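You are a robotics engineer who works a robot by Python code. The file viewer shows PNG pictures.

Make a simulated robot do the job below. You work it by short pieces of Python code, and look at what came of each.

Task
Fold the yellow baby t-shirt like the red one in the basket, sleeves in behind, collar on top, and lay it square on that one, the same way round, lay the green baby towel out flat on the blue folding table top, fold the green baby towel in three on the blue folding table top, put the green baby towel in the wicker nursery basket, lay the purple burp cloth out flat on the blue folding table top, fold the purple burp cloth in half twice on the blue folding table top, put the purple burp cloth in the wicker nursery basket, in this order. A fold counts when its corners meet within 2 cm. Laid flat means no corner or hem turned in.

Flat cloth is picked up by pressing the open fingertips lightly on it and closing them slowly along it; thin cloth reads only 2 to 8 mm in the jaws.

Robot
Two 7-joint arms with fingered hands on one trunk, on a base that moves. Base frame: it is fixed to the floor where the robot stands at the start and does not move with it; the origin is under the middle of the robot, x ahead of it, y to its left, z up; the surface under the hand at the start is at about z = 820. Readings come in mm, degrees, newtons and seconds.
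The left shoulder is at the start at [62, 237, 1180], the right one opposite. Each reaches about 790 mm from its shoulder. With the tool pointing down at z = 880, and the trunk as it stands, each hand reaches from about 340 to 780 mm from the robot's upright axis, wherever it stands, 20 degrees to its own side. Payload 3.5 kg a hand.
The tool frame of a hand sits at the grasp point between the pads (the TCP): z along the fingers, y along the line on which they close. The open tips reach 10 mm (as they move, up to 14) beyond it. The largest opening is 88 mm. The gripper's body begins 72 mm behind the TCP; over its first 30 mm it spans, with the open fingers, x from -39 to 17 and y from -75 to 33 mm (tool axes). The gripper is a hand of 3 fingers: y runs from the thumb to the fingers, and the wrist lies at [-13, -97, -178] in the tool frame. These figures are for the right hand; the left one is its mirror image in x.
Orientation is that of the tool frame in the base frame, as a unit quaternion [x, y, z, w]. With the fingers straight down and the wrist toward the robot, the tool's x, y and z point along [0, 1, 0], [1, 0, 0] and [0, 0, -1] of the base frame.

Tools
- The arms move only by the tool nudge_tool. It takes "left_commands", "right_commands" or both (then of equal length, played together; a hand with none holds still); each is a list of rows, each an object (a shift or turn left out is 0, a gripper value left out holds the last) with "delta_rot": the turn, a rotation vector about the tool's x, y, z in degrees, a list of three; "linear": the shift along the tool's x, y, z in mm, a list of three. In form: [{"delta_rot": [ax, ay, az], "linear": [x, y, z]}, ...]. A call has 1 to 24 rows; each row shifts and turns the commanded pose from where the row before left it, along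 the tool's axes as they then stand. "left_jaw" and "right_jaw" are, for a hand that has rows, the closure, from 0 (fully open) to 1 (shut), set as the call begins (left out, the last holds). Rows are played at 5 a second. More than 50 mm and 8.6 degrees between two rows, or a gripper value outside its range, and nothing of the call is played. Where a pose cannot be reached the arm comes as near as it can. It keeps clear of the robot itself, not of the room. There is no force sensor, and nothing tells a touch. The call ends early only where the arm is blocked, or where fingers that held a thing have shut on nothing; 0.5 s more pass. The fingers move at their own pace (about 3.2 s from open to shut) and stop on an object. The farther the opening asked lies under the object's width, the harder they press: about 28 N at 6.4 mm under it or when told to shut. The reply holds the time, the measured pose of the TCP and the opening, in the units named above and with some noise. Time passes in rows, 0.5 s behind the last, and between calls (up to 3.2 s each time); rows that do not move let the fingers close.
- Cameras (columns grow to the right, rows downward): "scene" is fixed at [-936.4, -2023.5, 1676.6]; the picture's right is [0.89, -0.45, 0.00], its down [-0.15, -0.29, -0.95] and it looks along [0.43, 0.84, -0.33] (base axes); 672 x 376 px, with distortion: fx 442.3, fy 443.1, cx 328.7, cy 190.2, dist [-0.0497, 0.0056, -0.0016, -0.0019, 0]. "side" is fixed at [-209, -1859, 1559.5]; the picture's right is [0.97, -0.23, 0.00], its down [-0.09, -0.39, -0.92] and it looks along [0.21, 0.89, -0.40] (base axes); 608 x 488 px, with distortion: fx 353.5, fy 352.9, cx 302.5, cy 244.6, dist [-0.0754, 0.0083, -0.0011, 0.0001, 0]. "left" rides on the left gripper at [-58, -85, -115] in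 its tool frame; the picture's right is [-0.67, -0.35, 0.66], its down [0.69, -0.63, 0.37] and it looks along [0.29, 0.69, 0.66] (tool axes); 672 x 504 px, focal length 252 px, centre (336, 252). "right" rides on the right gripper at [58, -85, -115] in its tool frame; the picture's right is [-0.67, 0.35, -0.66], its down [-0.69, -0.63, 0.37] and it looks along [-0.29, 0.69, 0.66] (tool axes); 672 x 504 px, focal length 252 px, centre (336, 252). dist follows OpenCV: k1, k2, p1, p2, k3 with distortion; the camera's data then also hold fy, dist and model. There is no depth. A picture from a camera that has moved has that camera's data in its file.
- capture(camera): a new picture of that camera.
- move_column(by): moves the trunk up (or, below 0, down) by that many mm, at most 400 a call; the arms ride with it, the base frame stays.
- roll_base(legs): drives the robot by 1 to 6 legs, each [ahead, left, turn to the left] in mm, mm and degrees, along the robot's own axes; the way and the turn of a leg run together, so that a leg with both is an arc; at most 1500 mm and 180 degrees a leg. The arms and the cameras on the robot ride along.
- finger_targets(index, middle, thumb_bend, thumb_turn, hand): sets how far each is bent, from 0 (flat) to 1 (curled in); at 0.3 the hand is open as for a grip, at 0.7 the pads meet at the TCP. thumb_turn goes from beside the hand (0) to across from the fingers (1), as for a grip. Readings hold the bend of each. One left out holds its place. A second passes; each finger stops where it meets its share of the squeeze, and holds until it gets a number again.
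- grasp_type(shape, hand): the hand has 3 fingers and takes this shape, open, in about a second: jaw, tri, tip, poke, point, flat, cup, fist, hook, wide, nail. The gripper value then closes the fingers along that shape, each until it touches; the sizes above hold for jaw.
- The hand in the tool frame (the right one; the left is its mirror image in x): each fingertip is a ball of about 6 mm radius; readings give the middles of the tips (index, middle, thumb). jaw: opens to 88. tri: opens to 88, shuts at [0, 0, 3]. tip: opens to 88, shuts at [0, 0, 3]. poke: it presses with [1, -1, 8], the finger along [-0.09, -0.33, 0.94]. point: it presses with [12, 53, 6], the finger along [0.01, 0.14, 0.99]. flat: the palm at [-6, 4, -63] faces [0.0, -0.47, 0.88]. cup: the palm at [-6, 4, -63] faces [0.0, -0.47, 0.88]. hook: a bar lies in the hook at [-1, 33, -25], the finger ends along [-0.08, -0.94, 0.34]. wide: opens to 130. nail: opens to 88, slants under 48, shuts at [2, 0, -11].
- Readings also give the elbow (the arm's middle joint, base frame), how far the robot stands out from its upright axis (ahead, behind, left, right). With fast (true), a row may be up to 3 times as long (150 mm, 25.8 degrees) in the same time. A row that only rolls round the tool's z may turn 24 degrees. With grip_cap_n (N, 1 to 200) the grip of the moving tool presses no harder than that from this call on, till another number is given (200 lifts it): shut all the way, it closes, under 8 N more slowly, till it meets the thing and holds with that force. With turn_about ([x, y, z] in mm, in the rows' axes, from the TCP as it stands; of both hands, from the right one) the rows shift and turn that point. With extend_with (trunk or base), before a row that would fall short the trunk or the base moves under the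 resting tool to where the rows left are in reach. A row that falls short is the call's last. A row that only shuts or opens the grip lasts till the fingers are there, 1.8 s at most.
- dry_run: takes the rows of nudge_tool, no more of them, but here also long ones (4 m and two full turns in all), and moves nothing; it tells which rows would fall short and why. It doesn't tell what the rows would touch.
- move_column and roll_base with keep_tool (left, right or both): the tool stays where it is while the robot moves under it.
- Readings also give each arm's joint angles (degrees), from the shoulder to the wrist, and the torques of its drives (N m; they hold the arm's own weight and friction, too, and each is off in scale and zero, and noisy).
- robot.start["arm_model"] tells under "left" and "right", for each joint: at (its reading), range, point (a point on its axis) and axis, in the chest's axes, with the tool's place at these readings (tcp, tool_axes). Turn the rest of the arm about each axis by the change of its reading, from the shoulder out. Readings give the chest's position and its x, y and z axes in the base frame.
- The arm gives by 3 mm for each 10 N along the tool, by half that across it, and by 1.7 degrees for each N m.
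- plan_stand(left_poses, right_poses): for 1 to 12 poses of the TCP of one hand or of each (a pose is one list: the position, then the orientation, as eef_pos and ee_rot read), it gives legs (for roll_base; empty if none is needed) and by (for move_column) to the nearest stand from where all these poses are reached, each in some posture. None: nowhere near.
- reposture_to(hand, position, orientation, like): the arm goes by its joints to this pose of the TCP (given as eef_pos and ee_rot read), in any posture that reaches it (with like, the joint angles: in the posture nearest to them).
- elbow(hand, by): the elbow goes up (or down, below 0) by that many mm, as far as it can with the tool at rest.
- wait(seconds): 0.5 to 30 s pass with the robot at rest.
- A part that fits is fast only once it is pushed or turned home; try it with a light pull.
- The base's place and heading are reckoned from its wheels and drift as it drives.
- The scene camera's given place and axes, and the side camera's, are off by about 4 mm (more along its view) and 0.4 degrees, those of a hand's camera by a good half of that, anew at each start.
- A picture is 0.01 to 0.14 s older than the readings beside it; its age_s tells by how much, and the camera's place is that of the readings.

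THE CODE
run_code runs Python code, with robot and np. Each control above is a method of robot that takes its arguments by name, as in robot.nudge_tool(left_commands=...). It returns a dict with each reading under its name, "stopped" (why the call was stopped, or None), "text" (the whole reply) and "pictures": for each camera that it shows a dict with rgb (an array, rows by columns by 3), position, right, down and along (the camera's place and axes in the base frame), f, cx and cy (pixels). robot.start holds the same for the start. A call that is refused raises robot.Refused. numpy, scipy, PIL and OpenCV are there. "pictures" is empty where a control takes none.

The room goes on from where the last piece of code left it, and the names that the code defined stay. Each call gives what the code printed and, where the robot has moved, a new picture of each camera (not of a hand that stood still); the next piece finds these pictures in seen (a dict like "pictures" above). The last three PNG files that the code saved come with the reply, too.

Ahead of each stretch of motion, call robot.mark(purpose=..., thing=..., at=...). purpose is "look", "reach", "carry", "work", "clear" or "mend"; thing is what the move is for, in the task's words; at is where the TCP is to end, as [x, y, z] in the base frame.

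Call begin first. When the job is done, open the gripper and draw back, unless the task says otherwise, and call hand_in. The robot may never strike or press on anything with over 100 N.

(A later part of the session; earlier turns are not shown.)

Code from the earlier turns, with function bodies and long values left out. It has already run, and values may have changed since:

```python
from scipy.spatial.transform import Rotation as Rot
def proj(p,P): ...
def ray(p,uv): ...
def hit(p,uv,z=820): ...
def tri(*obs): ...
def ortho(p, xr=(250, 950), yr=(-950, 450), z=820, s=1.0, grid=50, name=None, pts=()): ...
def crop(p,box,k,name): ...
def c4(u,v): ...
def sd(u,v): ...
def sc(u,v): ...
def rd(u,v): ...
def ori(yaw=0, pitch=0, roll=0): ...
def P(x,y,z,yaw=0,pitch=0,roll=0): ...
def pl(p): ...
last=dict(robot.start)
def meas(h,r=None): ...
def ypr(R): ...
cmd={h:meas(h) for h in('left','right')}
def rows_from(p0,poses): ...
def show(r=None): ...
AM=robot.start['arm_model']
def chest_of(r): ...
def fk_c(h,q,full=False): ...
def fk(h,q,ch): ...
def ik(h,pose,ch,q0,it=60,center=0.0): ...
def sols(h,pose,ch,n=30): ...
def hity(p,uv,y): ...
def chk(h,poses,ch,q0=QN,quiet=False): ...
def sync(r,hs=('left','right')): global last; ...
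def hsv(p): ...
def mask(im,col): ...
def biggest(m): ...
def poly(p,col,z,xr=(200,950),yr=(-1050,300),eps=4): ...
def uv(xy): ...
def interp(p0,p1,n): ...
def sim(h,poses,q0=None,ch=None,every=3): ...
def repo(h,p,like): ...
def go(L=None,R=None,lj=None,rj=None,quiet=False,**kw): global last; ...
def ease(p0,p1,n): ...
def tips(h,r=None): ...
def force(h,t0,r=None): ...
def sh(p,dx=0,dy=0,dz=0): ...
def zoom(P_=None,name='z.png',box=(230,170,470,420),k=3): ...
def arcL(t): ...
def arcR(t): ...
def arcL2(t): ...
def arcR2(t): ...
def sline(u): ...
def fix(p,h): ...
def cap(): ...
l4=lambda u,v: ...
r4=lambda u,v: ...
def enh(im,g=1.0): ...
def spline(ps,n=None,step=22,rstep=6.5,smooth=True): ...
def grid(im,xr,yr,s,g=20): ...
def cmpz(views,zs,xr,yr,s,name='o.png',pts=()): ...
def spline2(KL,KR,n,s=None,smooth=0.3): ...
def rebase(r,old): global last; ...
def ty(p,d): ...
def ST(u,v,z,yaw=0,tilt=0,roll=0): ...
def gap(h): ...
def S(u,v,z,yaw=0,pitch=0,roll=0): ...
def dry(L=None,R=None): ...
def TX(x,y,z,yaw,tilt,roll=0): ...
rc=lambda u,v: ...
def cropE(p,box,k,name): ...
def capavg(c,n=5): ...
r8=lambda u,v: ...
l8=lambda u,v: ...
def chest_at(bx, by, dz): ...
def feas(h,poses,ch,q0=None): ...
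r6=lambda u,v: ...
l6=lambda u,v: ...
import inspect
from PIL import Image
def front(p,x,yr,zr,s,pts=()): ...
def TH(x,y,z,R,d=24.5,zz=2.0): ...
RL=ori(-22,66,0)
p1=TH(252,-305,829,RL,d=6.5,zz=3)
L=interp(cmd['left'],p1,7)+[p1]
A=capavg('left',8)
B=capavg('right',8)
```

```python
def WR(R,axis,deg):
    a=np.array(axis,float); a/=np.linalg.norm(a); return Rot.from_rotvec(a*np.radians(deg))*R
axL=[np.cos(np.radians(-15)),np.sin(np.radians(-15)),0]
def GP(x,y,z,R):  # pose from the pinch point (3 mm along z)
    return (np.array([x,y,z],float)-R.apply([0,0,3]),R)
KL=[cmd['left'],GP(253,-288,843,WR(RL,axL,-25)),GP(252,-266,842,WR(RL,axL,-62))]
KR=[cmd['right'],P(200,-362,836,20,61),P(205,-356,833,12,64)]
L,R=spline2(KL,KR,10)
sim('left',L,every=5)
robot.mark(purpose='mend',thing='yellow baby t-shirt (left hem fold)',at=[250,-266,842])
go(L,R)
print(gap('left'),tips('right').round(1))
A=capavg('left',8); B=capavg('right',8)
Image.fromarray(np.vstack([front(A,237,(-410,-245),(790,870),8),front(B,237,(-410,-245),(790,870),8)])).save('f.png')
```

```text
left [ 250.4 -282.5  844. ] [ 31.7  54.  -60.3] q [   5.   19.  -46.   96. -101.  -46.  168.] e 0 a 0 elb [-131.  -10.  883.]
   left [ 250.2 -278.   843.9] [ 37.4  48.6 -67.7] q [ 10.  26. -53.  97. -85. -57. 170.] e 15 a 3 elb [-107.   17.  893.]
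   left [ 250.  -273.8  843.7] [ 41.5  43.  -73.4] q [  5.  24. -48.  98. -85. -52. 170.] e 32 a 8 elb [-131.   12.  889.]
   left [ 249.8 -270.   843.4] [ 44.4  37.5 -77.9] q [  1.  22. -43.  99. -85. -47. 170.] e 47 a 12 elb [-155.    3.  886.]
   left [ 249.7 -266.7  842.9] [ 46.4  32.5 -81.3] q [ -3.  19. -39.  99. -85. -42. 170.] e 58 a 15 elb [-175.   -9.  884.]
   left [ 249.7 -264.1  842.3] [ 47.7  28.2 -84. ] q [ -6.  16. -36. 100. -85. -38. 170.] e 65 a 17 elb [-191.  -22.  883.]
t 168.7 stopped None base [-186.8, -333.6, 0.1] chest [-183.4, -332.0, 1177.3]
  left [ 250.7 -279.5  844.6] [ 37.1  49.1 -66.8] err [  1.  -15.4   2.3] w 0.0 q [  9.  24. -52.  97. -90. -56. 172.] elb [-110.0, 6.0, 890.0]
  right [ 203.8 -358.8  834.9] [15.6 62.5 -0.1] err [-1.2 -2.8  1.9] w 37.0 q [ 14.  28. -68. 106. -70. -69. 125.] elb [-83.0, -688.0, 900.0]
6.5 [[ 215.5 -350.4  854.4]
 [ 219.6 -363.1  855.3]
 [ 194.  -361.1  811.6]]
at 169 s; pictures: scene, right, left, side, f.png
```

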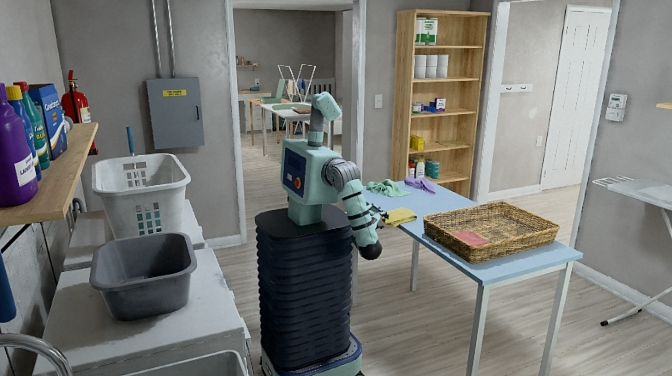

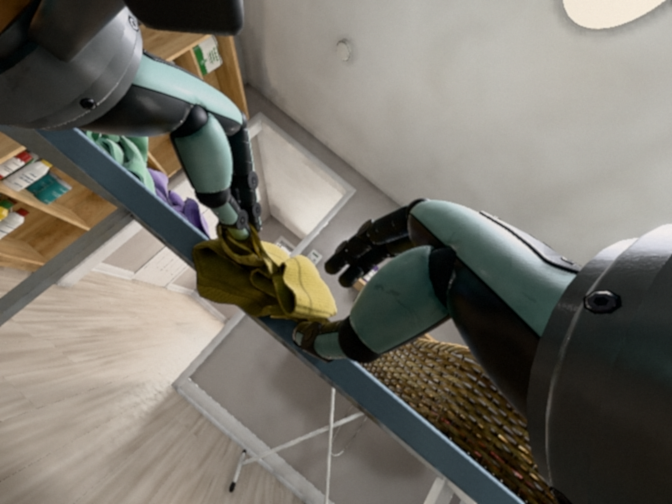

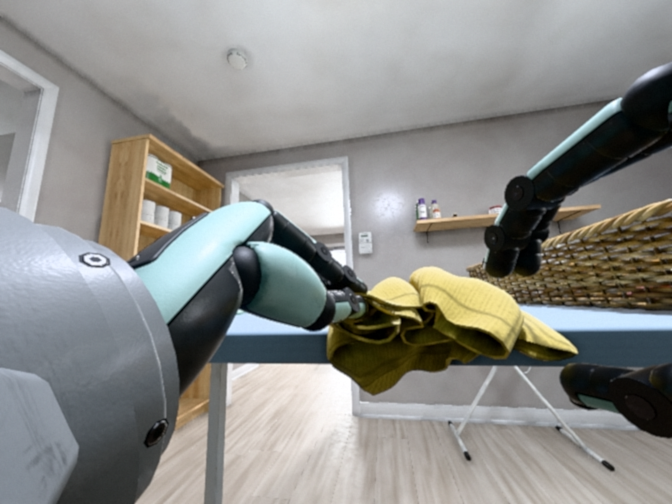

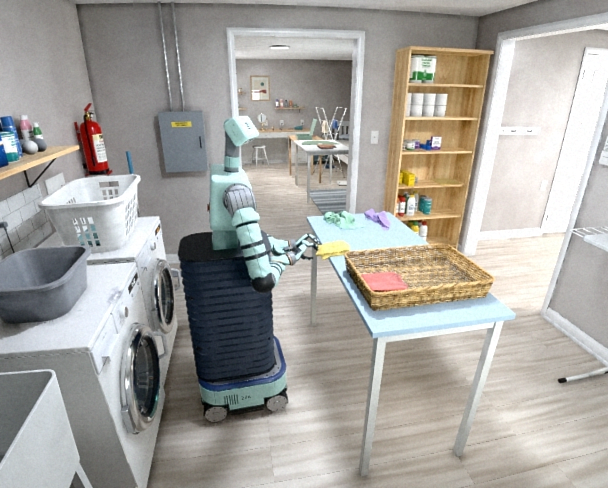

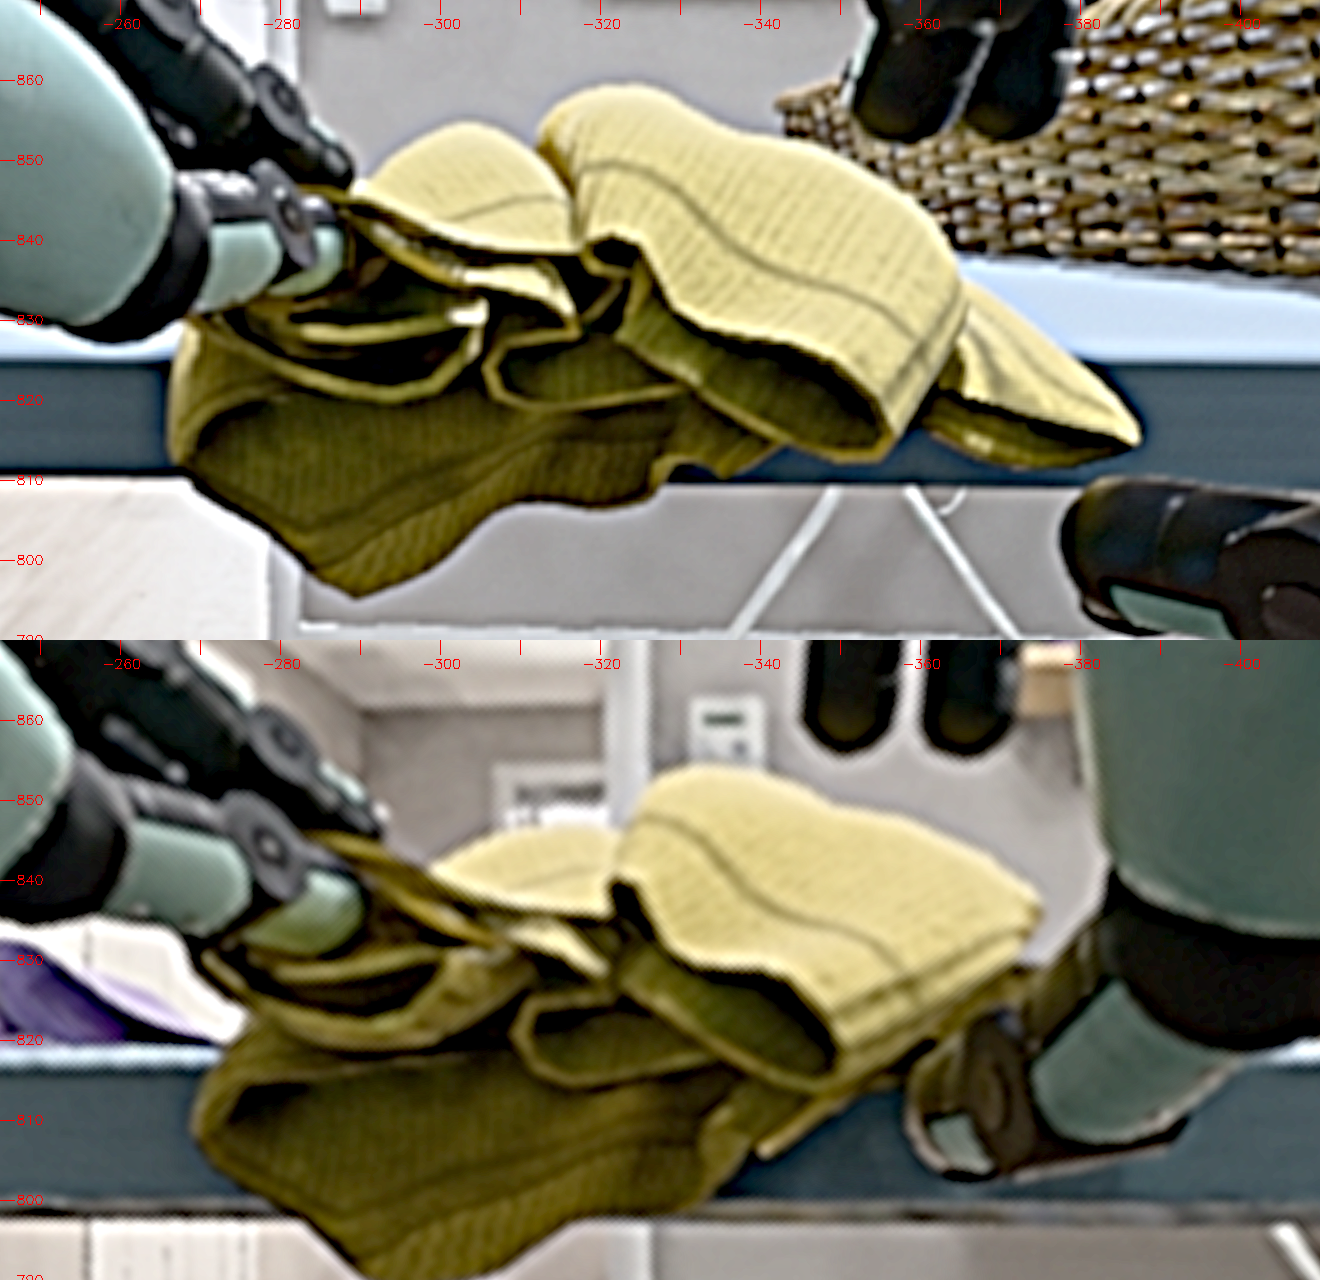

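```python
print(last['text'][:900])
sync(last)
ch=chest_of(last)
rng=np.random.default_rng(0)
def allik(h,pose,ch,n=60):
    rg=np.array(AM[h]['range']); out=[]
    for i in range(n):
        q0=rg[:,0]+(rg[:,1]-rg[:,0])*rng.random(7)
        q,e,a,el=ik(h,pose,ch,q0,80,0)
        if e<1 and a<1: out.append((q,el))
    out.sort(key=lambda t:t[1][2])
    return out
R0=ori(12,64,0)
for nm,p in (('start',GP(233,-349,826,R0)),('end',GP(232,-350,840,WR(ori(-12,90,0),[1,0,0],175)))):
    print(nm)
    for q,el in allik('right',p,ch,50): print('  ',q.round(0),el.round(0))
```

```text
t: 168.7
left_eef_pos: [250.7, -279.5, 844.6]
left_ee_rot: [0.543, 0.578, 0.088, 0.603]
left_width: 0.0
left_shape: jaw
left_bend: [0.71, 0.72, 0.71, 1.0]
left_fingertips: [[-6.4, -0.3, 2.9], [9.3, -2.2, 2.7], [1.1, -7.8, 3.2]]
left_joint angles: [8.9, 23.5, -51.8, 96.6, -89.8, -55.6, 172.3]
left_joint torques: [5.79, 1.31, 1.88, 3.8, -0.28, -0.43, -0.04]
left_elbow: [-110.0, 6.0, 890.0]
left hand out of reach, approached as far as the arm can: row 7 (row 7: joint 7 at its end (1 is at the shoulder); short by 4.0 mm and 6.0 degrees)
right_eef_pos: [203.8, -358.8, 834.9]
right_ee_rot: [0.517, 0.681, 0.413, 0.314]
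right_width: 37.0
right_shape: jaw
right_bend: [0.53, 0.53, 0.53, 1.0]
right_fingertips: [[4.9, 23.5, 3.0], [-8.4, 24.6, 3.0], [0.4, -25.3, 1.8]]
right_joint angles: [14.3, 28.4, -68.2, 105.6, -70.1, -69.2, 124.7]
right_joint torques: [3.34, 0.5, 2.02, 5.32, -0.48, -0.41, -0.03]

start
   [  -0.   11.  -46.   97. -101.  -44.  126.] [-160. -607.  875.]
   [  -6.    4.  -39.   97. -118.  -35.  131.] [-187. -577.  875.]
   [ -6.   4. -38.  97.  43.  35. -66.] [-188. -575.  875.]
   [  -7.    4.  -38.   97. -120.  -34.  132.] [-190. -573.  875.]
   [  -8.    2.  -36.   96. -126.  -32.  135.] [-197. -563.  877.]
   [  6.  16. -53.  97. -88. -54. 124.] [-128. -632.  879.]
   [  7.  17. -55.  97.  64.  56. -85.] [-122. -637.  880.]
   [  7.  18. -55.  97. -85. -57. 125.] [-119. -638.  881.]
   [ -12.   -5.  -29.   96. -151.  -26.  151.] [-216. -528.  883.]
   [-13.  -7. -28.  96.  11.  25. -38.] [-219. -521.  885.]
   [ 12.  21. -61.  97. -78. -64. 126.] [ -97. -650.  886.]
   [-18. -16. -20.  96. -26.  26.  -9.] [-231. -475.  900.]
   [ -19.  -21.  -17.   96.  154.  -28. -164.] [-233. -455.  908.]
   [ -20.  -21.  -17.   96.  153.  -28. -164.] [-233. -455.  909.]
   [-20. -21. -17.  96. -41.  28.   2.] [-233. -454.  909.]
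   [-20. -21. -17.  96. -41.  28.   2.] [-233. -454.  909.]
   [ -20.  -21.  -17.   96.  153.  -28. -163.] [-233. -454.  909.]
   [ -20.  -21.  -17.   96.  153.  -28. -163.] [-233. -454.  909.]
   [ 29.  27. -81.  98. -54. -89. 135.] [ -12. -669.  918.]
   [ 31.  27. -83.  98. -51. -92. 137.] [  -3. -669.  923.]
   [ 33.  28. -86.  98.  75.  95. -98.] [   8. -668.  928.]
   [  45.   27.  -99.   98.  -30. -112.  151.] [  56. -655.  957.]
   [  54.   25. -110.   98.   78.  125. -105.] [  90. -633.  982.]
end
   [  62.   10.  -59.   82.  128. -162.  -44.] [ 123. -544. 1014.]
   [  62.   10.  -59.   82.  128. -162.  -44.] [ 124. -545. 1015.]
   [  78.   16.  -80.   82.  122. -124.  -65.] [ 162. -551. 1090.]
   [  78.   17.  -81.   82. -143.  123.   29.] [ 163. -550. 1093.]
   [  85.   17.  -89.   82. -130.  112.   36.] [ 171. -544. 1123.]
   [  86.   17.  -90.   82. -128.  111.   36.] [ 171. -543. 1127.]
   [  95.   16. -101.   82. -111.   97.   42.] [ 175. -525. 1168.]
   [ 100.   15. -108.   82. -101.   90.   44.] [ 174. -511. 1190.]
   [ 101.   14. -109.   82.  -99.   88.   44.] [ 174. -508. 1195.]
   [ 109.   10. -121.   82.  141.  -76.  -93.] [ 164. -477. 1229.]
   [ 114.    7. -127.   81.  -71.   70.   43.] [ 155. -456. 1245.]
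   [ 118.    3. -133.   81.  154.  -65. -105.] [ 145. -438. 1256.]
   [ 121.    1. -137.   81.  159.  -62. -110.] [ 137. -423. 1262.]
at 169 s; pictures: none, as the robot has not moved
```

```python
def tri2(p1,q1,p2,q2):
    return tri((p1,proj(p1,np.array(q1,float))),(p2,proj(p2,np.array(q2,float))))
print(tri2(A,(237,-356,814),B,(237,-349.5,816.5)))
print('hem line at seam',tri2(A,(237,-361,826),B,(237,-358.5,827)))
print('ridge',tri2(A,(237,-319,840),B,(237,-322,839)))
print('back layer left',tri2(A,(237,-322.5,829),B,(237,-322,829)))
def RH(beta,phi,elev=0):
    """right hand: roll axis yawed beta; phi=180 is the natural pose, 0 is palm-up"""
    R=ori(beta,53+elev,0); ax=R.apply([0,0.6,0.8]); return WR(R,ax,phi-180)
pre=[cmd['right'],GP(190,-372,834,RH(18,140,5)),GP(188,-374,830,RH(18,95,3)),GP(190,-370,824,RH(17,50)),GP(203,-358,815,RH(15,12))]
Rr=spline(pre,24)
q=sim('right',Rr,every=4)
K=[GP(231,-350,823,RH(15,12)),GP(240,-385,850,RH(15,20)),GP(262,-425,868,RH(15,35)),GP(275,-445,870,RH(15,60)),GP(262,-425,850,RH(15,105)),GP(248,-390,840,RH(15,148)),GP(243,-352,838,RH(15,185))]
q=sim('right',spline([Rr[-1]]+K,30),q0=q,every=4)
RL2=WR(cmd['left'][1],axL,4)
Ll=ease(cmd['left'],GP(253,-266,844,RL2),6); Ll=Ll+[Ll[-1]]*18
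dry(Ll,Rr)
```

```text
(array([ 222.8, -349. ,  816.5]), [0.5, 0.5])
hem line at seam (array([ 231.2, -358. ,  826.6]), [0.1, 0.1])
ridge (array([ 245.9, -321. ,  840. ]), [0.3, 0.3])
back layer left (array([ 235.9, -322.2,  829. ]), [0.1, 0.1])
   right [ 195.2 -365.9  834.4] [-0.1 25.1 -8.5] q [ 15.  22. -70.  83. -93. -90. 143.] e 0 a 0 elb [ -81. -652.  890.]
   right [ 188.5 -371.5  832.7] [  2.   58.3 -21.1] q [  21.    6.  -60.   45. -103. -131.  167.] e 0 a 0 elb [ -52. -572.  885.]
   right [ 186.6 -373.   829.5] [  7.8  74.3 -57. ] q [  25.   -9.  -22.   18. -116. -162.  170.] e 2 a 1 elb [ -30. -503.  900.]
   right [ 186.4 -373.2  828.4] [ 11.5  76.4 -70. ] q [  22.  -16.   20.   24. -155. -162.  170.] e 5 a 2 elb [ -48. -486.  899.]
   right [ 186.4 -373.2  827.2] [ 18.5  78.1 -86.2] q [  27.   -9.  -33.   14. -105. -162.  148.] e 6 a 2 elb [ -22. -497.  905.]
   right [ 186.7 -372.8  826. ] [  29.4   79.  -106.2] q [  28.   -9.  -36.   12. -101. -162.  138.] e 8 a 2 elb [ -19. -493.  908.]
   right [ 187.3 -372.   824.8] [  41.6   79.1 -127.2] q [  27.   -8.  -49.   16. -105. -147.  113.] e 18 a 6 elb [ -29. -497.  902.]
   right [ 188.  -371.   823.5] [  52.6   78.3 -146.9] q [  28.   -9.  -52.   14. -100. -148.  105.] e 20 a 6 elb [ -24. -489.  906.]
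   right [ 189.  -369.9  822. ] [  60.9   77.  -163.7] q [  30.   -9.  -55.   13.  -95. -148.   97.] e 23 a 5 elb [ -21. -485.  909.]
   right [ 190.1 -368.7  820.5] [  67.    75.4 -177.9] q [  29.  -10.  -57.   14.  -97. -145.   86.] e 38 a 6 elb [ -24. -481.  909.]
   right [ 192.  -367.   818.9] [ 71.6  73.7 169.6] q [  31.  -11.  -58.   13.  -92. -147.   80.] e 42 a 6 elb [ -19. -477.  913.]
   right [ 194.6 -364.9  817.2] [ 74.4  71.8 159.4] q [  32.  -11.  -60.   13.  -90. -147.   73.] e 52 a 6 elb [ -18. -472.  915.]
   right [ 197.5 -362.6  815.4] [ 75.8  70.  150.9] q [  33.  -12.  -61.   12.  -87. -147.   67.] e 60 a 7 elb [ -16. -468.  917.]
   right [ 200.5 -360.2  813.7] [ 76.4  68.2 143.8] q [  32.  -13.  -60.   13.  -91. -145.   59.] e 77 a 9 elb [ -18. -463.  919.]
   right [ 203.5 -357.9  812. ] [ 76.5  66.6 137.8] q [  31.  -13.  -59.   15.  -97. -141.   49.] e 87 a 10 elb [ -21. -464.  916.]
   right [ 221.1 -351.3  815.3] [ 76.5  66.6 137.8] q [  27.   -7.  -61.   19. -109. -128.   36.] e 76 a 14 elb [ -31. -496.  902.]
   right [ 232.1 -350.   820.7] [ 76.4  66.7 138.1] q [  28.   -7.  -58.   19. -112. -126.   36.] e 77 a 14 elb [ -26. -496.  904.]
   right [ 235.9 -360.2  831. ] [ 76.4  67.6 141.2] q [  29.   -7.  -55.   19. -113. -127.   41.] e 66 a 12 elb [ -19. -498.  906.]
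   right [ 238.8 -378.8  843.5] [ 76.1  68.5 144.6] q [  31.   -5.  -51.   19. -112. -130.   48.] e 50 a 10 elb [ -10. -505.  908.]
   right [ 245.2 -395.8  853. ] [ 75.4  69.9 150.1] q [  32.   -4.  -48.   19. -111. -131.   56.] e 38 a 8 elb [  -2. -512.  911.]
   right [ 255.5 -413.8  861.5] [ 74.   71.5 157.2] q [  33.   -2.  -46.   21. -110. -131.   64.] e 28 a 6 elb [   5. -524.  912.]
   right [ 262.9 -425.8  865.3] [ 71.7  73.1 165.5] q [  33.    1.  -46.   23. -109. -131.   71.] e 20 a 5 elb [   9. -535.  912.]
   right [ 267.6 -433.4  866.2] [ 68.1  74.6 175.1] q [  34.   -0.  -44.   20. -109. -134.   81.] e 21 a 5 elb [  13. -530.  915.]
   right [ 271.5 -439.6  866.8] [  63.2   75.9 -173.7] q [  33.    2.  -44.   23. -108. -133.   87.] e 15 a 4 elb [  12. -541.  913.]
   right [ 273.9 -443.4  867.2] [  56.5   77.  -160.7] q [  35.   -0.  -41.   17. -106. -138.  100.] e 14 a 3 elb [  20. -530.  919.]
   right [ 274.2 -443.9  867. ] [  48.3   77.7 -146.1] q [  35.    0.  -40.   17. -106. -139.  108.] e 10 a 3 elb [  20. -531.  919.]
   right [ 273.1 -442.6  865.3] [  39.1   77.9 -130.4] q [  36.   -1.  -40.   14. -101. -145.  119.] e 4 a 1 elb [  24. -527.  922.]
   right [ 262.4 -428.   850.2] [ 11.   73.8 -75.5] q [  36.   -2.  -46.   11.  -87. -155.  155.] e 1 a 0 elb [  20. -518.  921.]
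   right [ 251.9 -408.8  841.9] [  4.6  66.4 -42.4] q [  31.    2.  -54.   24.  -92. -144.  168.] e 0 a 0 elb [   1. -544.  907.]
   right [ 247.3 -397.2  839.3] [  5.6  62.7 -30.3] q [  31.    7.  -64.   34.  -90. -137.  170.] e 3 a 1 elb [  -3. -568.  904.]
   right [ 245.7 -391.4  838.5] [  6.6  60.9 -25. ] q [  33.   11.  -75.   39.  -81. -136.  170.] e 4 a 3 elb [   5. -584.  908.]
   right [ 244.6 -385.8  838. ] [  7.8  59.3 -20. ] q [  33.   13.  -78.   43.  -81. -132.  170.] e 7 a 6 elb [   7. -596.  910.]
   right [ 243.5 -380.1  837.6] [  9.1  57.8 -15.4] q [  34.   16.  -81.   46.  -81. -129.  170.] e 12 a 9 elb [   9. -608.  913.]
   right [ 242.6 -374.5  837.3] [ 10.6  56.4 -11. ] q [  34.   18.  -83.   49.  -81. -126.  170.] e 18 a 12 elb [  12. -619.  917.]
   right [ 241.9 -368.9  837. ] [12.1 55.1 -7. ] q [  35.   20.  -85.   52.  -81. -123.  170.] e 26 a 15 elb [  15. -629.  920.]
   right [ 241.3 -363.5  836.8] [13.6 53.9 -3.2] q [  36.   22.  -87.   54.  -81. -120.  170.] e 35 a 19 elb [  18. -638.  925.]
   right [ 240.9 -358.3  836.7] [15.1 52.9  0.3] q [  36.   24.  -88.   56.  -81. -118.  170.] e 44 a 22 elb [  21. -647.  929.]
   right [ 240.7 -353.4  836.7] [16.6 52.   3.5] q [  37.   26.  -89.   58.  -81. -116.  170.] e 54 a 26 elb [  24. -655.  933.]
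right hand would fall short: row 9, 10, 13, 14, 15, 16, 17, 18, 19, 20, 21, 22, 23, 24 (row 9: joint 7 at its end (1 is at the shoulder); short by 1.0 mm and 4.0 degrees; the last pose is in reach with the trunk moved by -100.0 mm; with extend_with the robot looks for a place from which the rows are in reach)
left fingertips at the last pose, as now bent (base frame): [[251.0, -270.0, 848.0], [254.0, -259.0, 838.0], [249.0, -268.0, 838.0]]
right fingertips at the last pose, as now bent (base frame): [[225.0, -349.0, 819.0], [219.0, -336.0, 818.0], [183.0, -371.0, 810.0]]
at 169 s; pictures: scene, side
```

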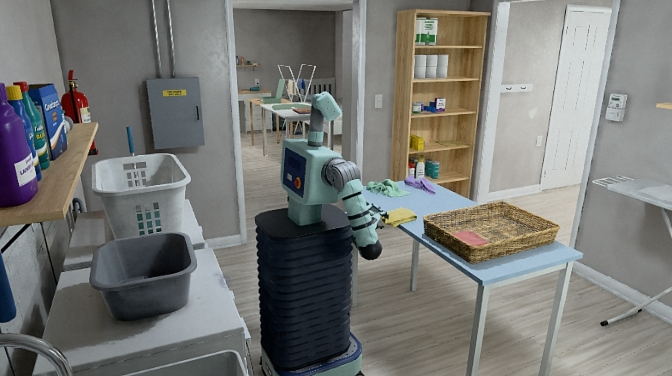

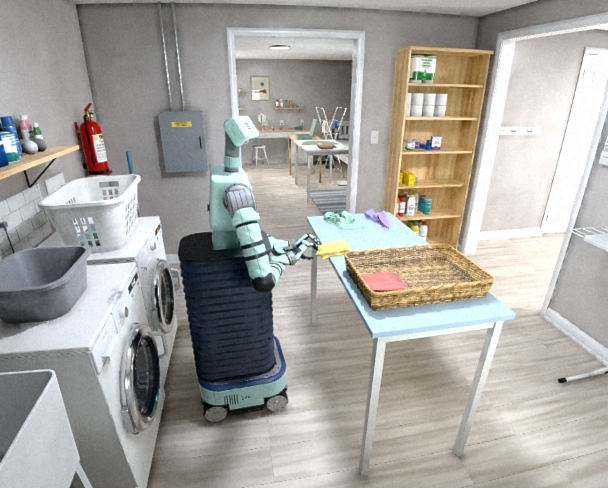

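```python
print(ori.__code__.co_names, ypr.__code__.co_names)
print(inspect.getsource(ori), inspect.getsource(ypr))
R0=Rot.from_matrix(np.array([[0,1,0],[1,0,0],[0,0,-1]],float).T)
print(ori(0,0,0).as_matrix().round(2), ypr(cmd['right'][1]))
# list all globals used by helpers so that I do not overwrite them
used=set()
for k,f in list(globals().items()):
    if callable(f) and hasattr(f,'__code__'):
        used|={n for n in f.__code__.co_names if n in globals() and not callable(globals()[n])}
print(sorted(used))
pre=[cmd['right'],GP(190,-372,834,RH(18,140,5)),GP(188,-374,830,RH(18,95,3)),GP(190,-370,824,RH(17,50)),GP(203,-358,815,RH(15,12))]
Rr=spline(pre,24)
q=sim('right',Rr,every=4)
K=[GP(231,-350,823,RH(15,12)),GP(240,-385,850,RH(15,20)),GP(262,-425,868,RH(15,35)),GP(275,-445,870,RH(15,60)),GP(262,-425,850,RH(15,105)),GP(248,-390,840,RH(15,148)),GP(243,-352,838,RH(15,185))]
q=sim('right',spline([Rr[-1]]+K,30),q0=q,every=4)
dry(Ll,Rr)
```

```text
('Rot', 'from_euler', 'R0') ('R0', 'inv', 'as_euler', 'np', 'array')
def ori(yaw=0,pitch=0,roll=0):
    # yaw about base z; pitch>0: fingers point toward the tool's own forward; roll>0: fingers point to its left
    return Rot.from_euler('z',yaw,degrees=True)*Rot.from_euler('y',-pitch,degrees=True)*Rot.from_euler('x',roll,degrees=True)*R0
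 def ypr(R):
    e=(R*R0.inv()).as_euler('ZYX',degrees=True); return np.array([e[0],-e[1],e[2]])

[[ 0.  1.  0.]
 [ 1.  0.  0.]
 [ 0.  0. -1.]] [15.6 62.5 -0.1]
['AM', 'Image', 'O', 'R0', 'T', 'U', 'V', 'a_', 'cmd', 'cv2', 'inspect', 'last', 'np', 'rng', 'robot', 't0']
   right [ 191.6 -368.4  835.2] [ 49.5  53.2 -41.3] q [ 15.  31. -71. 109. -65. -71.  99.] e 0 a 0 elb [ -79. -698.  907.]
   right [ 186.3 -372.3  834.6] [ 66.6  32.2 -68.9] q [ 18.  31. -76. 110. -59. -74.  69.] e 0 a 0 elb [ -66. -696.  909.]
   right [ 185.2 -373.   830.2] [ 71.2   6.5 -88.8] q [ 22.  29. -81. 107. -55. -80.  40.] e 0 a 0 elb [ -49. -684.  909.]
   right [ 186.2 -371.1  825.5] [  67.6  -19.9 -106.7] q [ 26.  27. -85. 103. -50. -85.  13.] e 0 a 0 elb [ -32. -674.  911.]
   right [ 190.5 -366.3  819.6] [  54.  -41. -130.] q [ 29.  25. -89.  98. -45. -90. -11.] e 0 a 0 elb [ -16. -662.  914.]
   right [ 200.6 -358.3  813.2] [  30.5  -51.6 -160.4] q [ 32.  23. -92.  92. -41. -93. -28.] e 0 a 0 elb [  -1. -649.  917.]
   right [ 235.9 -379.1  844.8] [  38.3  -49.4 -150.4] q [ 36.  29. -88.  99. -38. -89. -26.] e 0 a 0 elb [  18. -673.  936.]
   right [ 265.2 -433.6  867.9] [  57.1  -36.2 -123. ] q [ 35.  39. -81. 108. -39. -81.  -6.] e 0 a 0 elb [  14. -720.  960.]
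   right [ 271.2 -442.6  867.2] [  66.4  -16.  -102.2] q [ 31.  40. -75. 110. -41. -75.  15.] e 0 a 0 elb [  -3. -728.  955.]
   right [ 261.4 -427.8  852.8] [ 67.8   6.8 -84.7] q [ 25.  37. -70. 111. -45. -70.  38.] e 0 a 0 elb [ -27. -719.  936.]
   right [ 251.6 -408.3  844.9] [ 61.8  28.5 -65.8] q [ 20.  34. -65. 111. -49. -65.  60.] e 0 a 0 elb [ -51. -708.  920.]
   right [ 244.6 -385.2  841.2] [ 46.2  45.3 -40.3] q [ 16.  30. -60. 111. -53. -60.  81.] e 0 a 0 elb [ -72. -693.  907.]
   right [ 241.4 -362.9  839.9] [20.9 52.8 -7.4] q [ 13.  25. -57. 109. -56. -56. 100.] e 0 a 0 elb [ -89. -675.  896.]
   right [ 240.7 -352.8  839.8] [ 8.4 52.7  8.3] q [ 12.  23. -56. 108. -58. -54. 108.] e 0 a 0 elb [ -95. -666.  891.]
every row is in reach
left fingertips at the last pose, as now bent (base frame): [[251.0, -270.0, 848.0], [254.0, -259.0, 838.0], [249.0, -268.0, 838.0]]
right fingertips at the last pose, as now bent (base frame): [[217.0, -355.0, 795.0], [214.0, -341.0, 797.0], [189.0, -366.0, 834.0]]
at 169 s; pictures: scene, side
```

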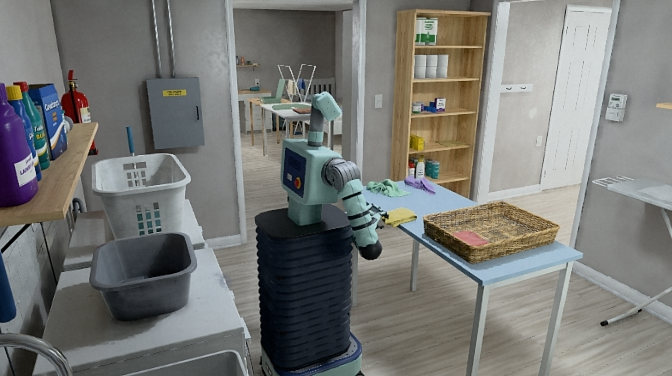

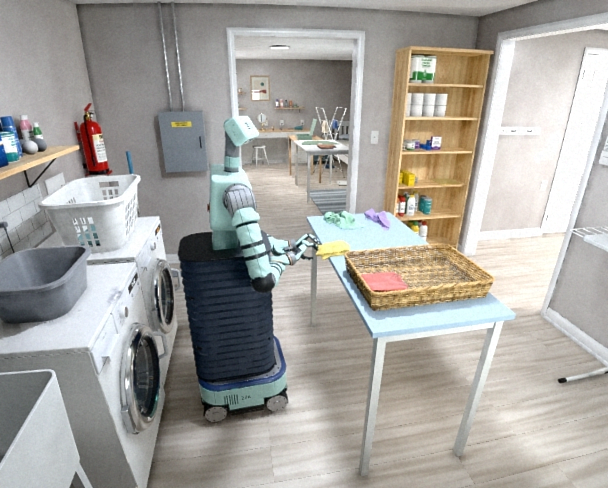

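```python
robot.mark(purpose='mend',thing='yellow baby t-shirt (right hem corner)',at=[228,-349,821])
go(Ll,Rr,rj=0.66)
print(gap('left'),tips('right').round(1))
A=capavg('left',8); B=capavg('right',8)
Image.fromarray(np.vstack([front(A,237,(-410,-245),(790,870),8),front(B,237,(-410,-245),(790,870),8)])).save('f.png')
print(A['position'],B['position'])
```

```text
t 173.9 stopped None base [-186.8, -333.6, 0.1] chest [-183.2, -331.7, 1177.9]
  left [ 250.6 -263.6  845.2] [ 34.3  52.  -63.2] err [-0.   0.8  0.4] w 0.0 q [  8.  26. -51.  98. -90. -55. 170.] elb [-111.0, 21.0, 896.0]
  right [ 201.  -357.8  813.1] [  30.2  -51.5 -160.6] err [ 0.4  0.5 -0.1] w 30.0 q [ 32.  23. -92.  92. -41. -94. -28.] elb [0.0, -649.0, 916.0]
7.3 [[ 215.7 -355.5  797. ]
 [ 212.6 -342.2  799.7]
 [ 191.  -364.3  831.3]]
[  96.6 -273.6  840.7] [  77.2 -449.   799.9]
at 174 s; pictures: scene, right, left, side, f.png
```

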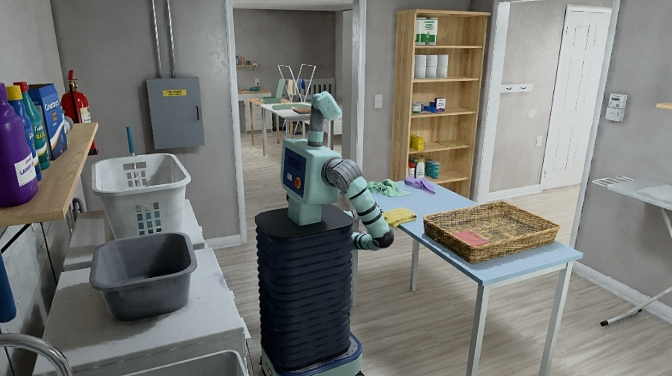

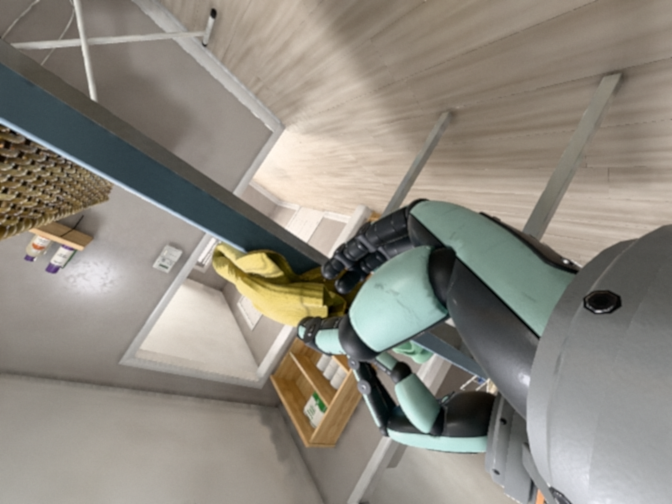

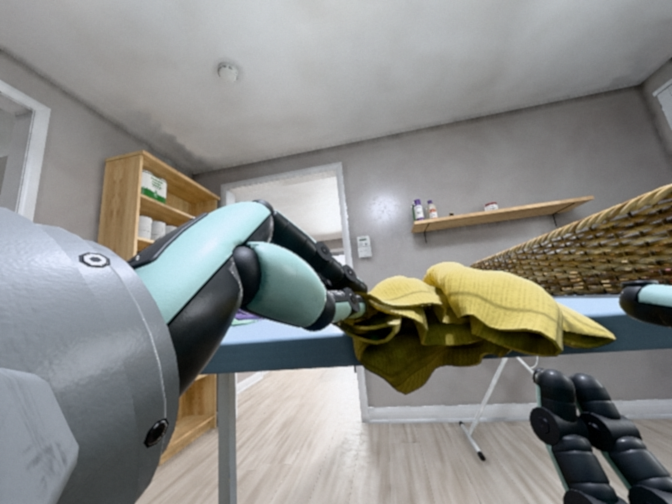

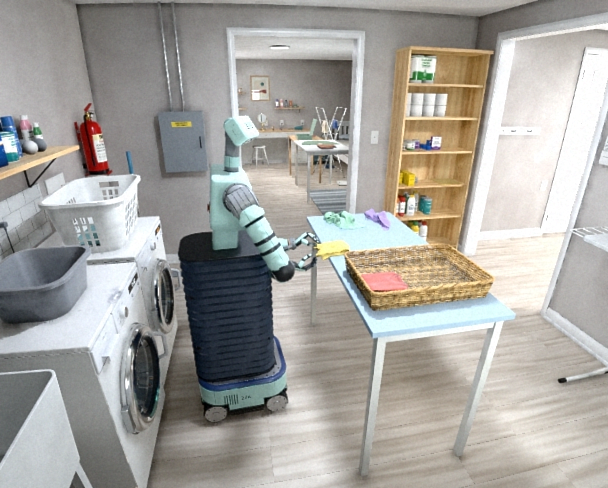

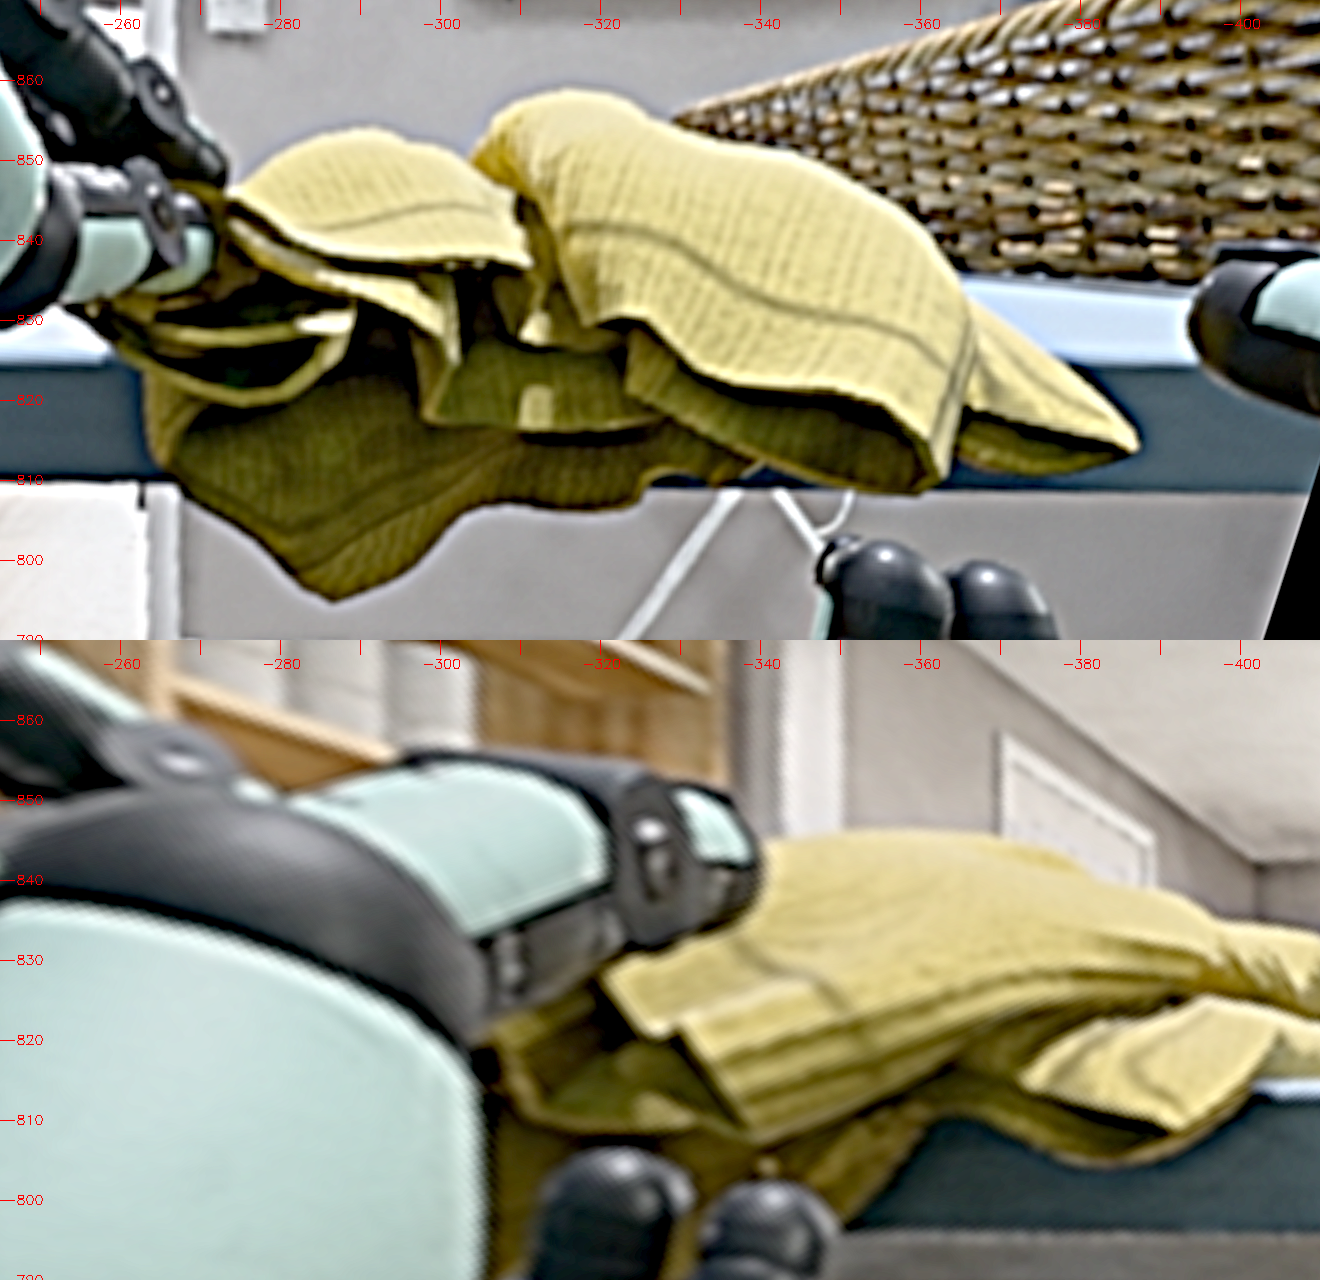

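```python
print(tri2(A,(237,-361.5,809),B,(237,-339,807.5)))
print('hem line at seam',tri2(A,(237,-364.5,823),B,(237,-352.5,819.5)))
print('front kink',tri2(A,(237,-356,820.5),B,(237,-330,822)))
print('shoulder',tri2(A,(237,-387,814),B,(237,-373,814.5)))
Rg=RH(15,12); print(Rg.apply([0,0,1]),Rg.apply([0,1,0]))
```

```text
(array([ 220.8, -350.9,  809.7]), [3.0, 3.0])
hem line at seam (array([ 228.3, -358.3,  821.3]), [2.9, 2.9])
front kink (array([ 218.1, -344.5,  821.3]), [2.0, 2.0])
shoulder (array([ 226.5, -378.3,  814.8]), [1.3, 1.3])
[0.8 0.1 0.6] [ 0.5  0.3 -0.8]
at 174 s; pictures: none, as the robot has not moved
```

```python
g=GP(227,-349,821,Rg)
go(None,[GP(210,-354,815,Rg),GP(218,-351,816.5,Rg),GP(224,-349.5,819,Rg),g],quiet=True)
go(None,[g]*6,rj=1.0)
print(gap('left'),gap('right'),tips('right').round(1))
A=capavg('left',8); B=capavg('right',8)
Image.fromarray(np.vstack([front(A,237,(-410,-245),(790,870),8),front(B,237,(-410,-245),(790,870),8)])).save('f.png')
```

```text
t 178.0 stopped None base [-186.8, -333.6, 0.1] chest [-183.1, -331.6, 1177.9]
  left [ 250.5 -263.5  845.2] [ 34.3  52.  -63.2] err [-0.1  0.9  0.4] w 0.0 q [  8.  26. -51.  98. -90. -55. 170.] elb [-111.0, 21.0, 896.0]
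  right [ 225.  -349.9  819.4] [  30.4  -51.5 -160.3] err [ 0.4 -0.6  0.2] w 0.0 q [ 35.  22. -90.  91. -39. -91. -29.] elb [13.0, -641.0, 921.0]
6.7 8.8 [[ 228.8 -353.6  818.8]
 [ 224.4 -341.7  824.1]
 [ 223.  -352.2  828.3]]
at 178 s; pictures: scene, right, side, f.png
```

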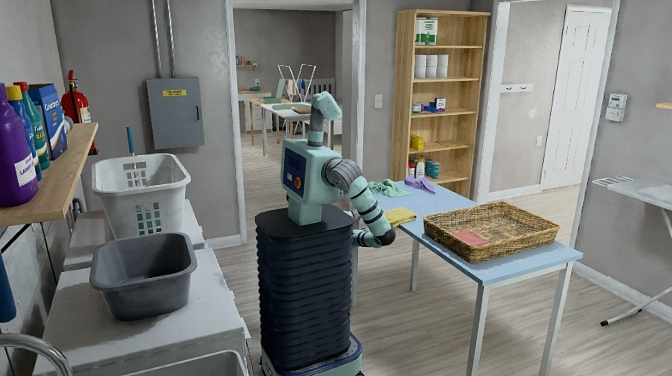

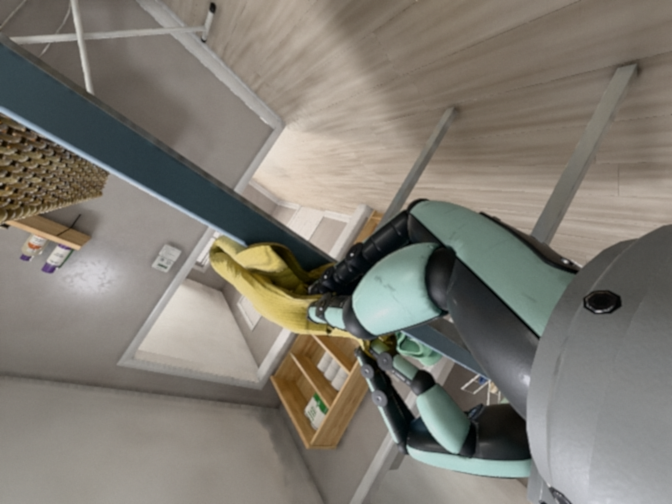

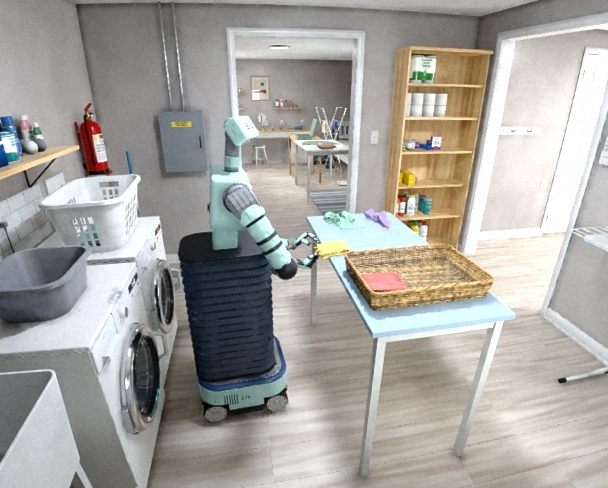

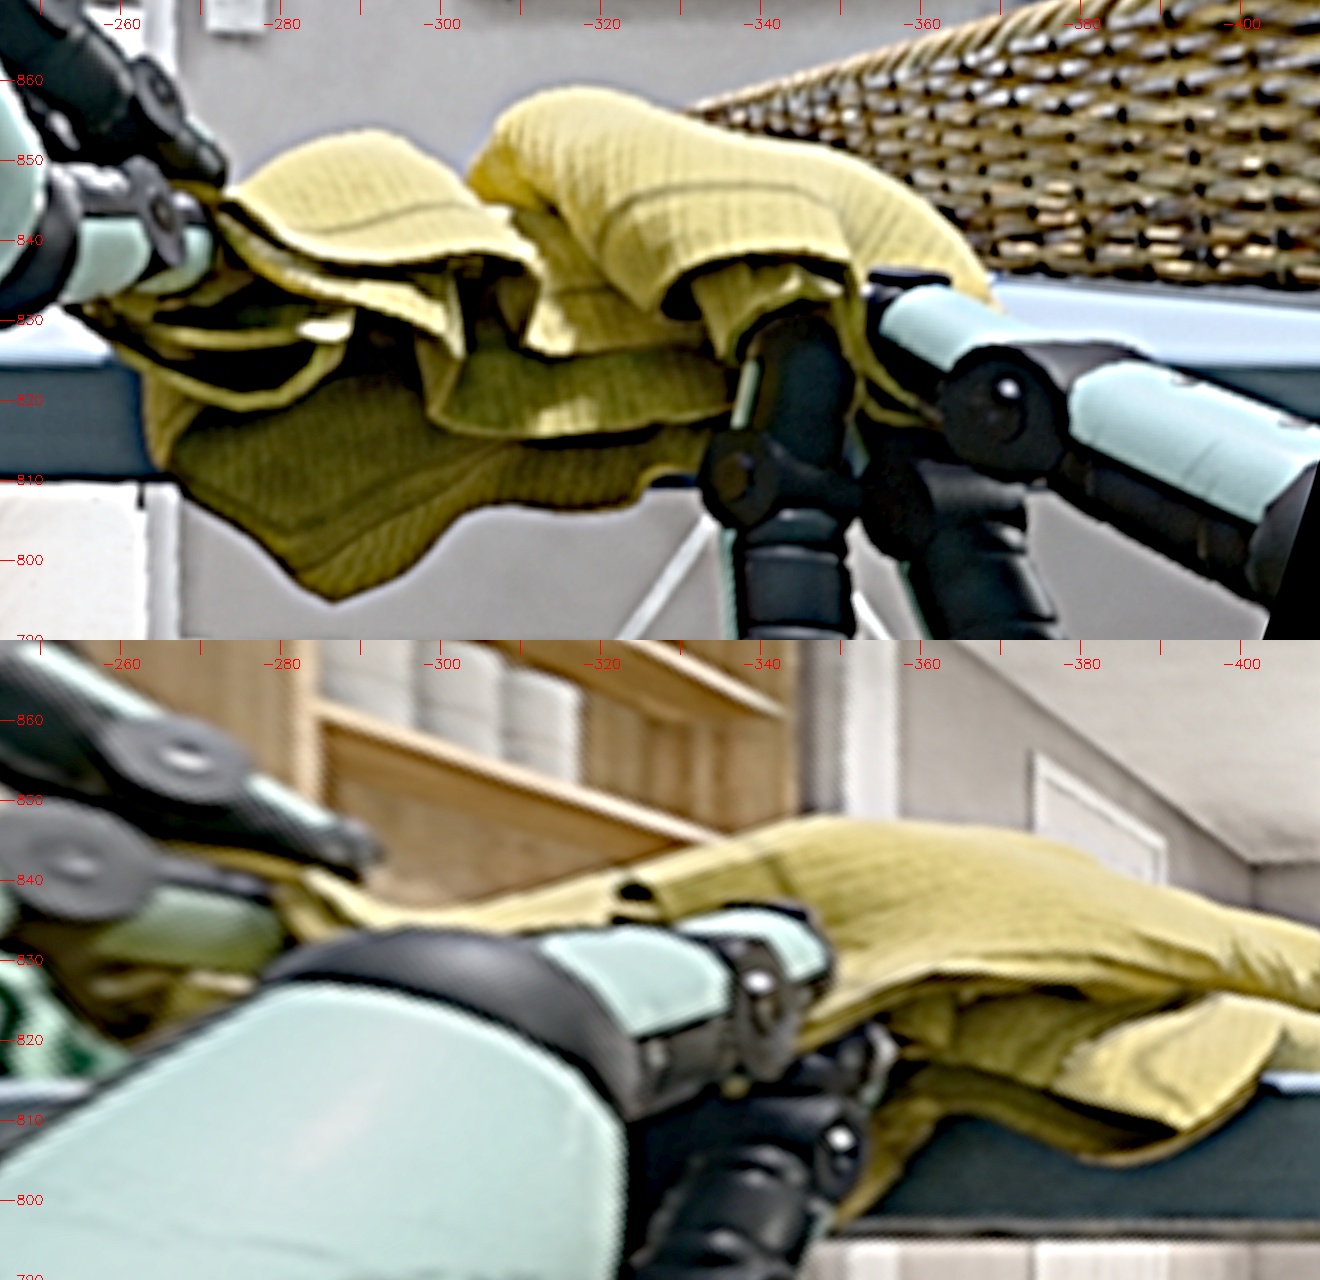

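```python
Rr=spline([cmd['right'],GP(230,-362,846,RH(15,16)),GP(243,-398,866,RH(15,30)),GP(262,-436,872,RH(15,55))],12)
robot.mark(purpose='mend',thing='yellow baby t-shirt (right hem flap)',at=[243,-352,838])
go(None,Rr)
print(gap('left'),gap('right'))
A=capavg('left',8); B=capavg('right',8)
Image.fromarray(np.vstack([front(A,250,(-470,-240),(790,900),5.5),front(B,250,(-470,-240),(790,900),5.5)])).save('f.png')
```

```text
t 180.9 stopped None base [-186.8, -333.6, 0.1] chest [-182.7, -332.1, 1177.0]
  left [ 250.7 -263.9  845.2] [ 34.3  52.  -63.2] err [0.1 0.5 0.4] w 0.0 q [  8.  27. -51.  98. -90. -55. 170.] elb [-111.0, 22.0, 895.0]
  right [ 259.5 -435.6  871.3] [  62.6  -27.4 -112.8] err [ 0.2 -0.4  0.3] w 0.0 q [ 32.  40. -79. 111. -40. -80.   2.] elb [4.0, -726.0, 955.0]
6.7 7.8
at 181 s; pictures: scene, right, side, f.png
```

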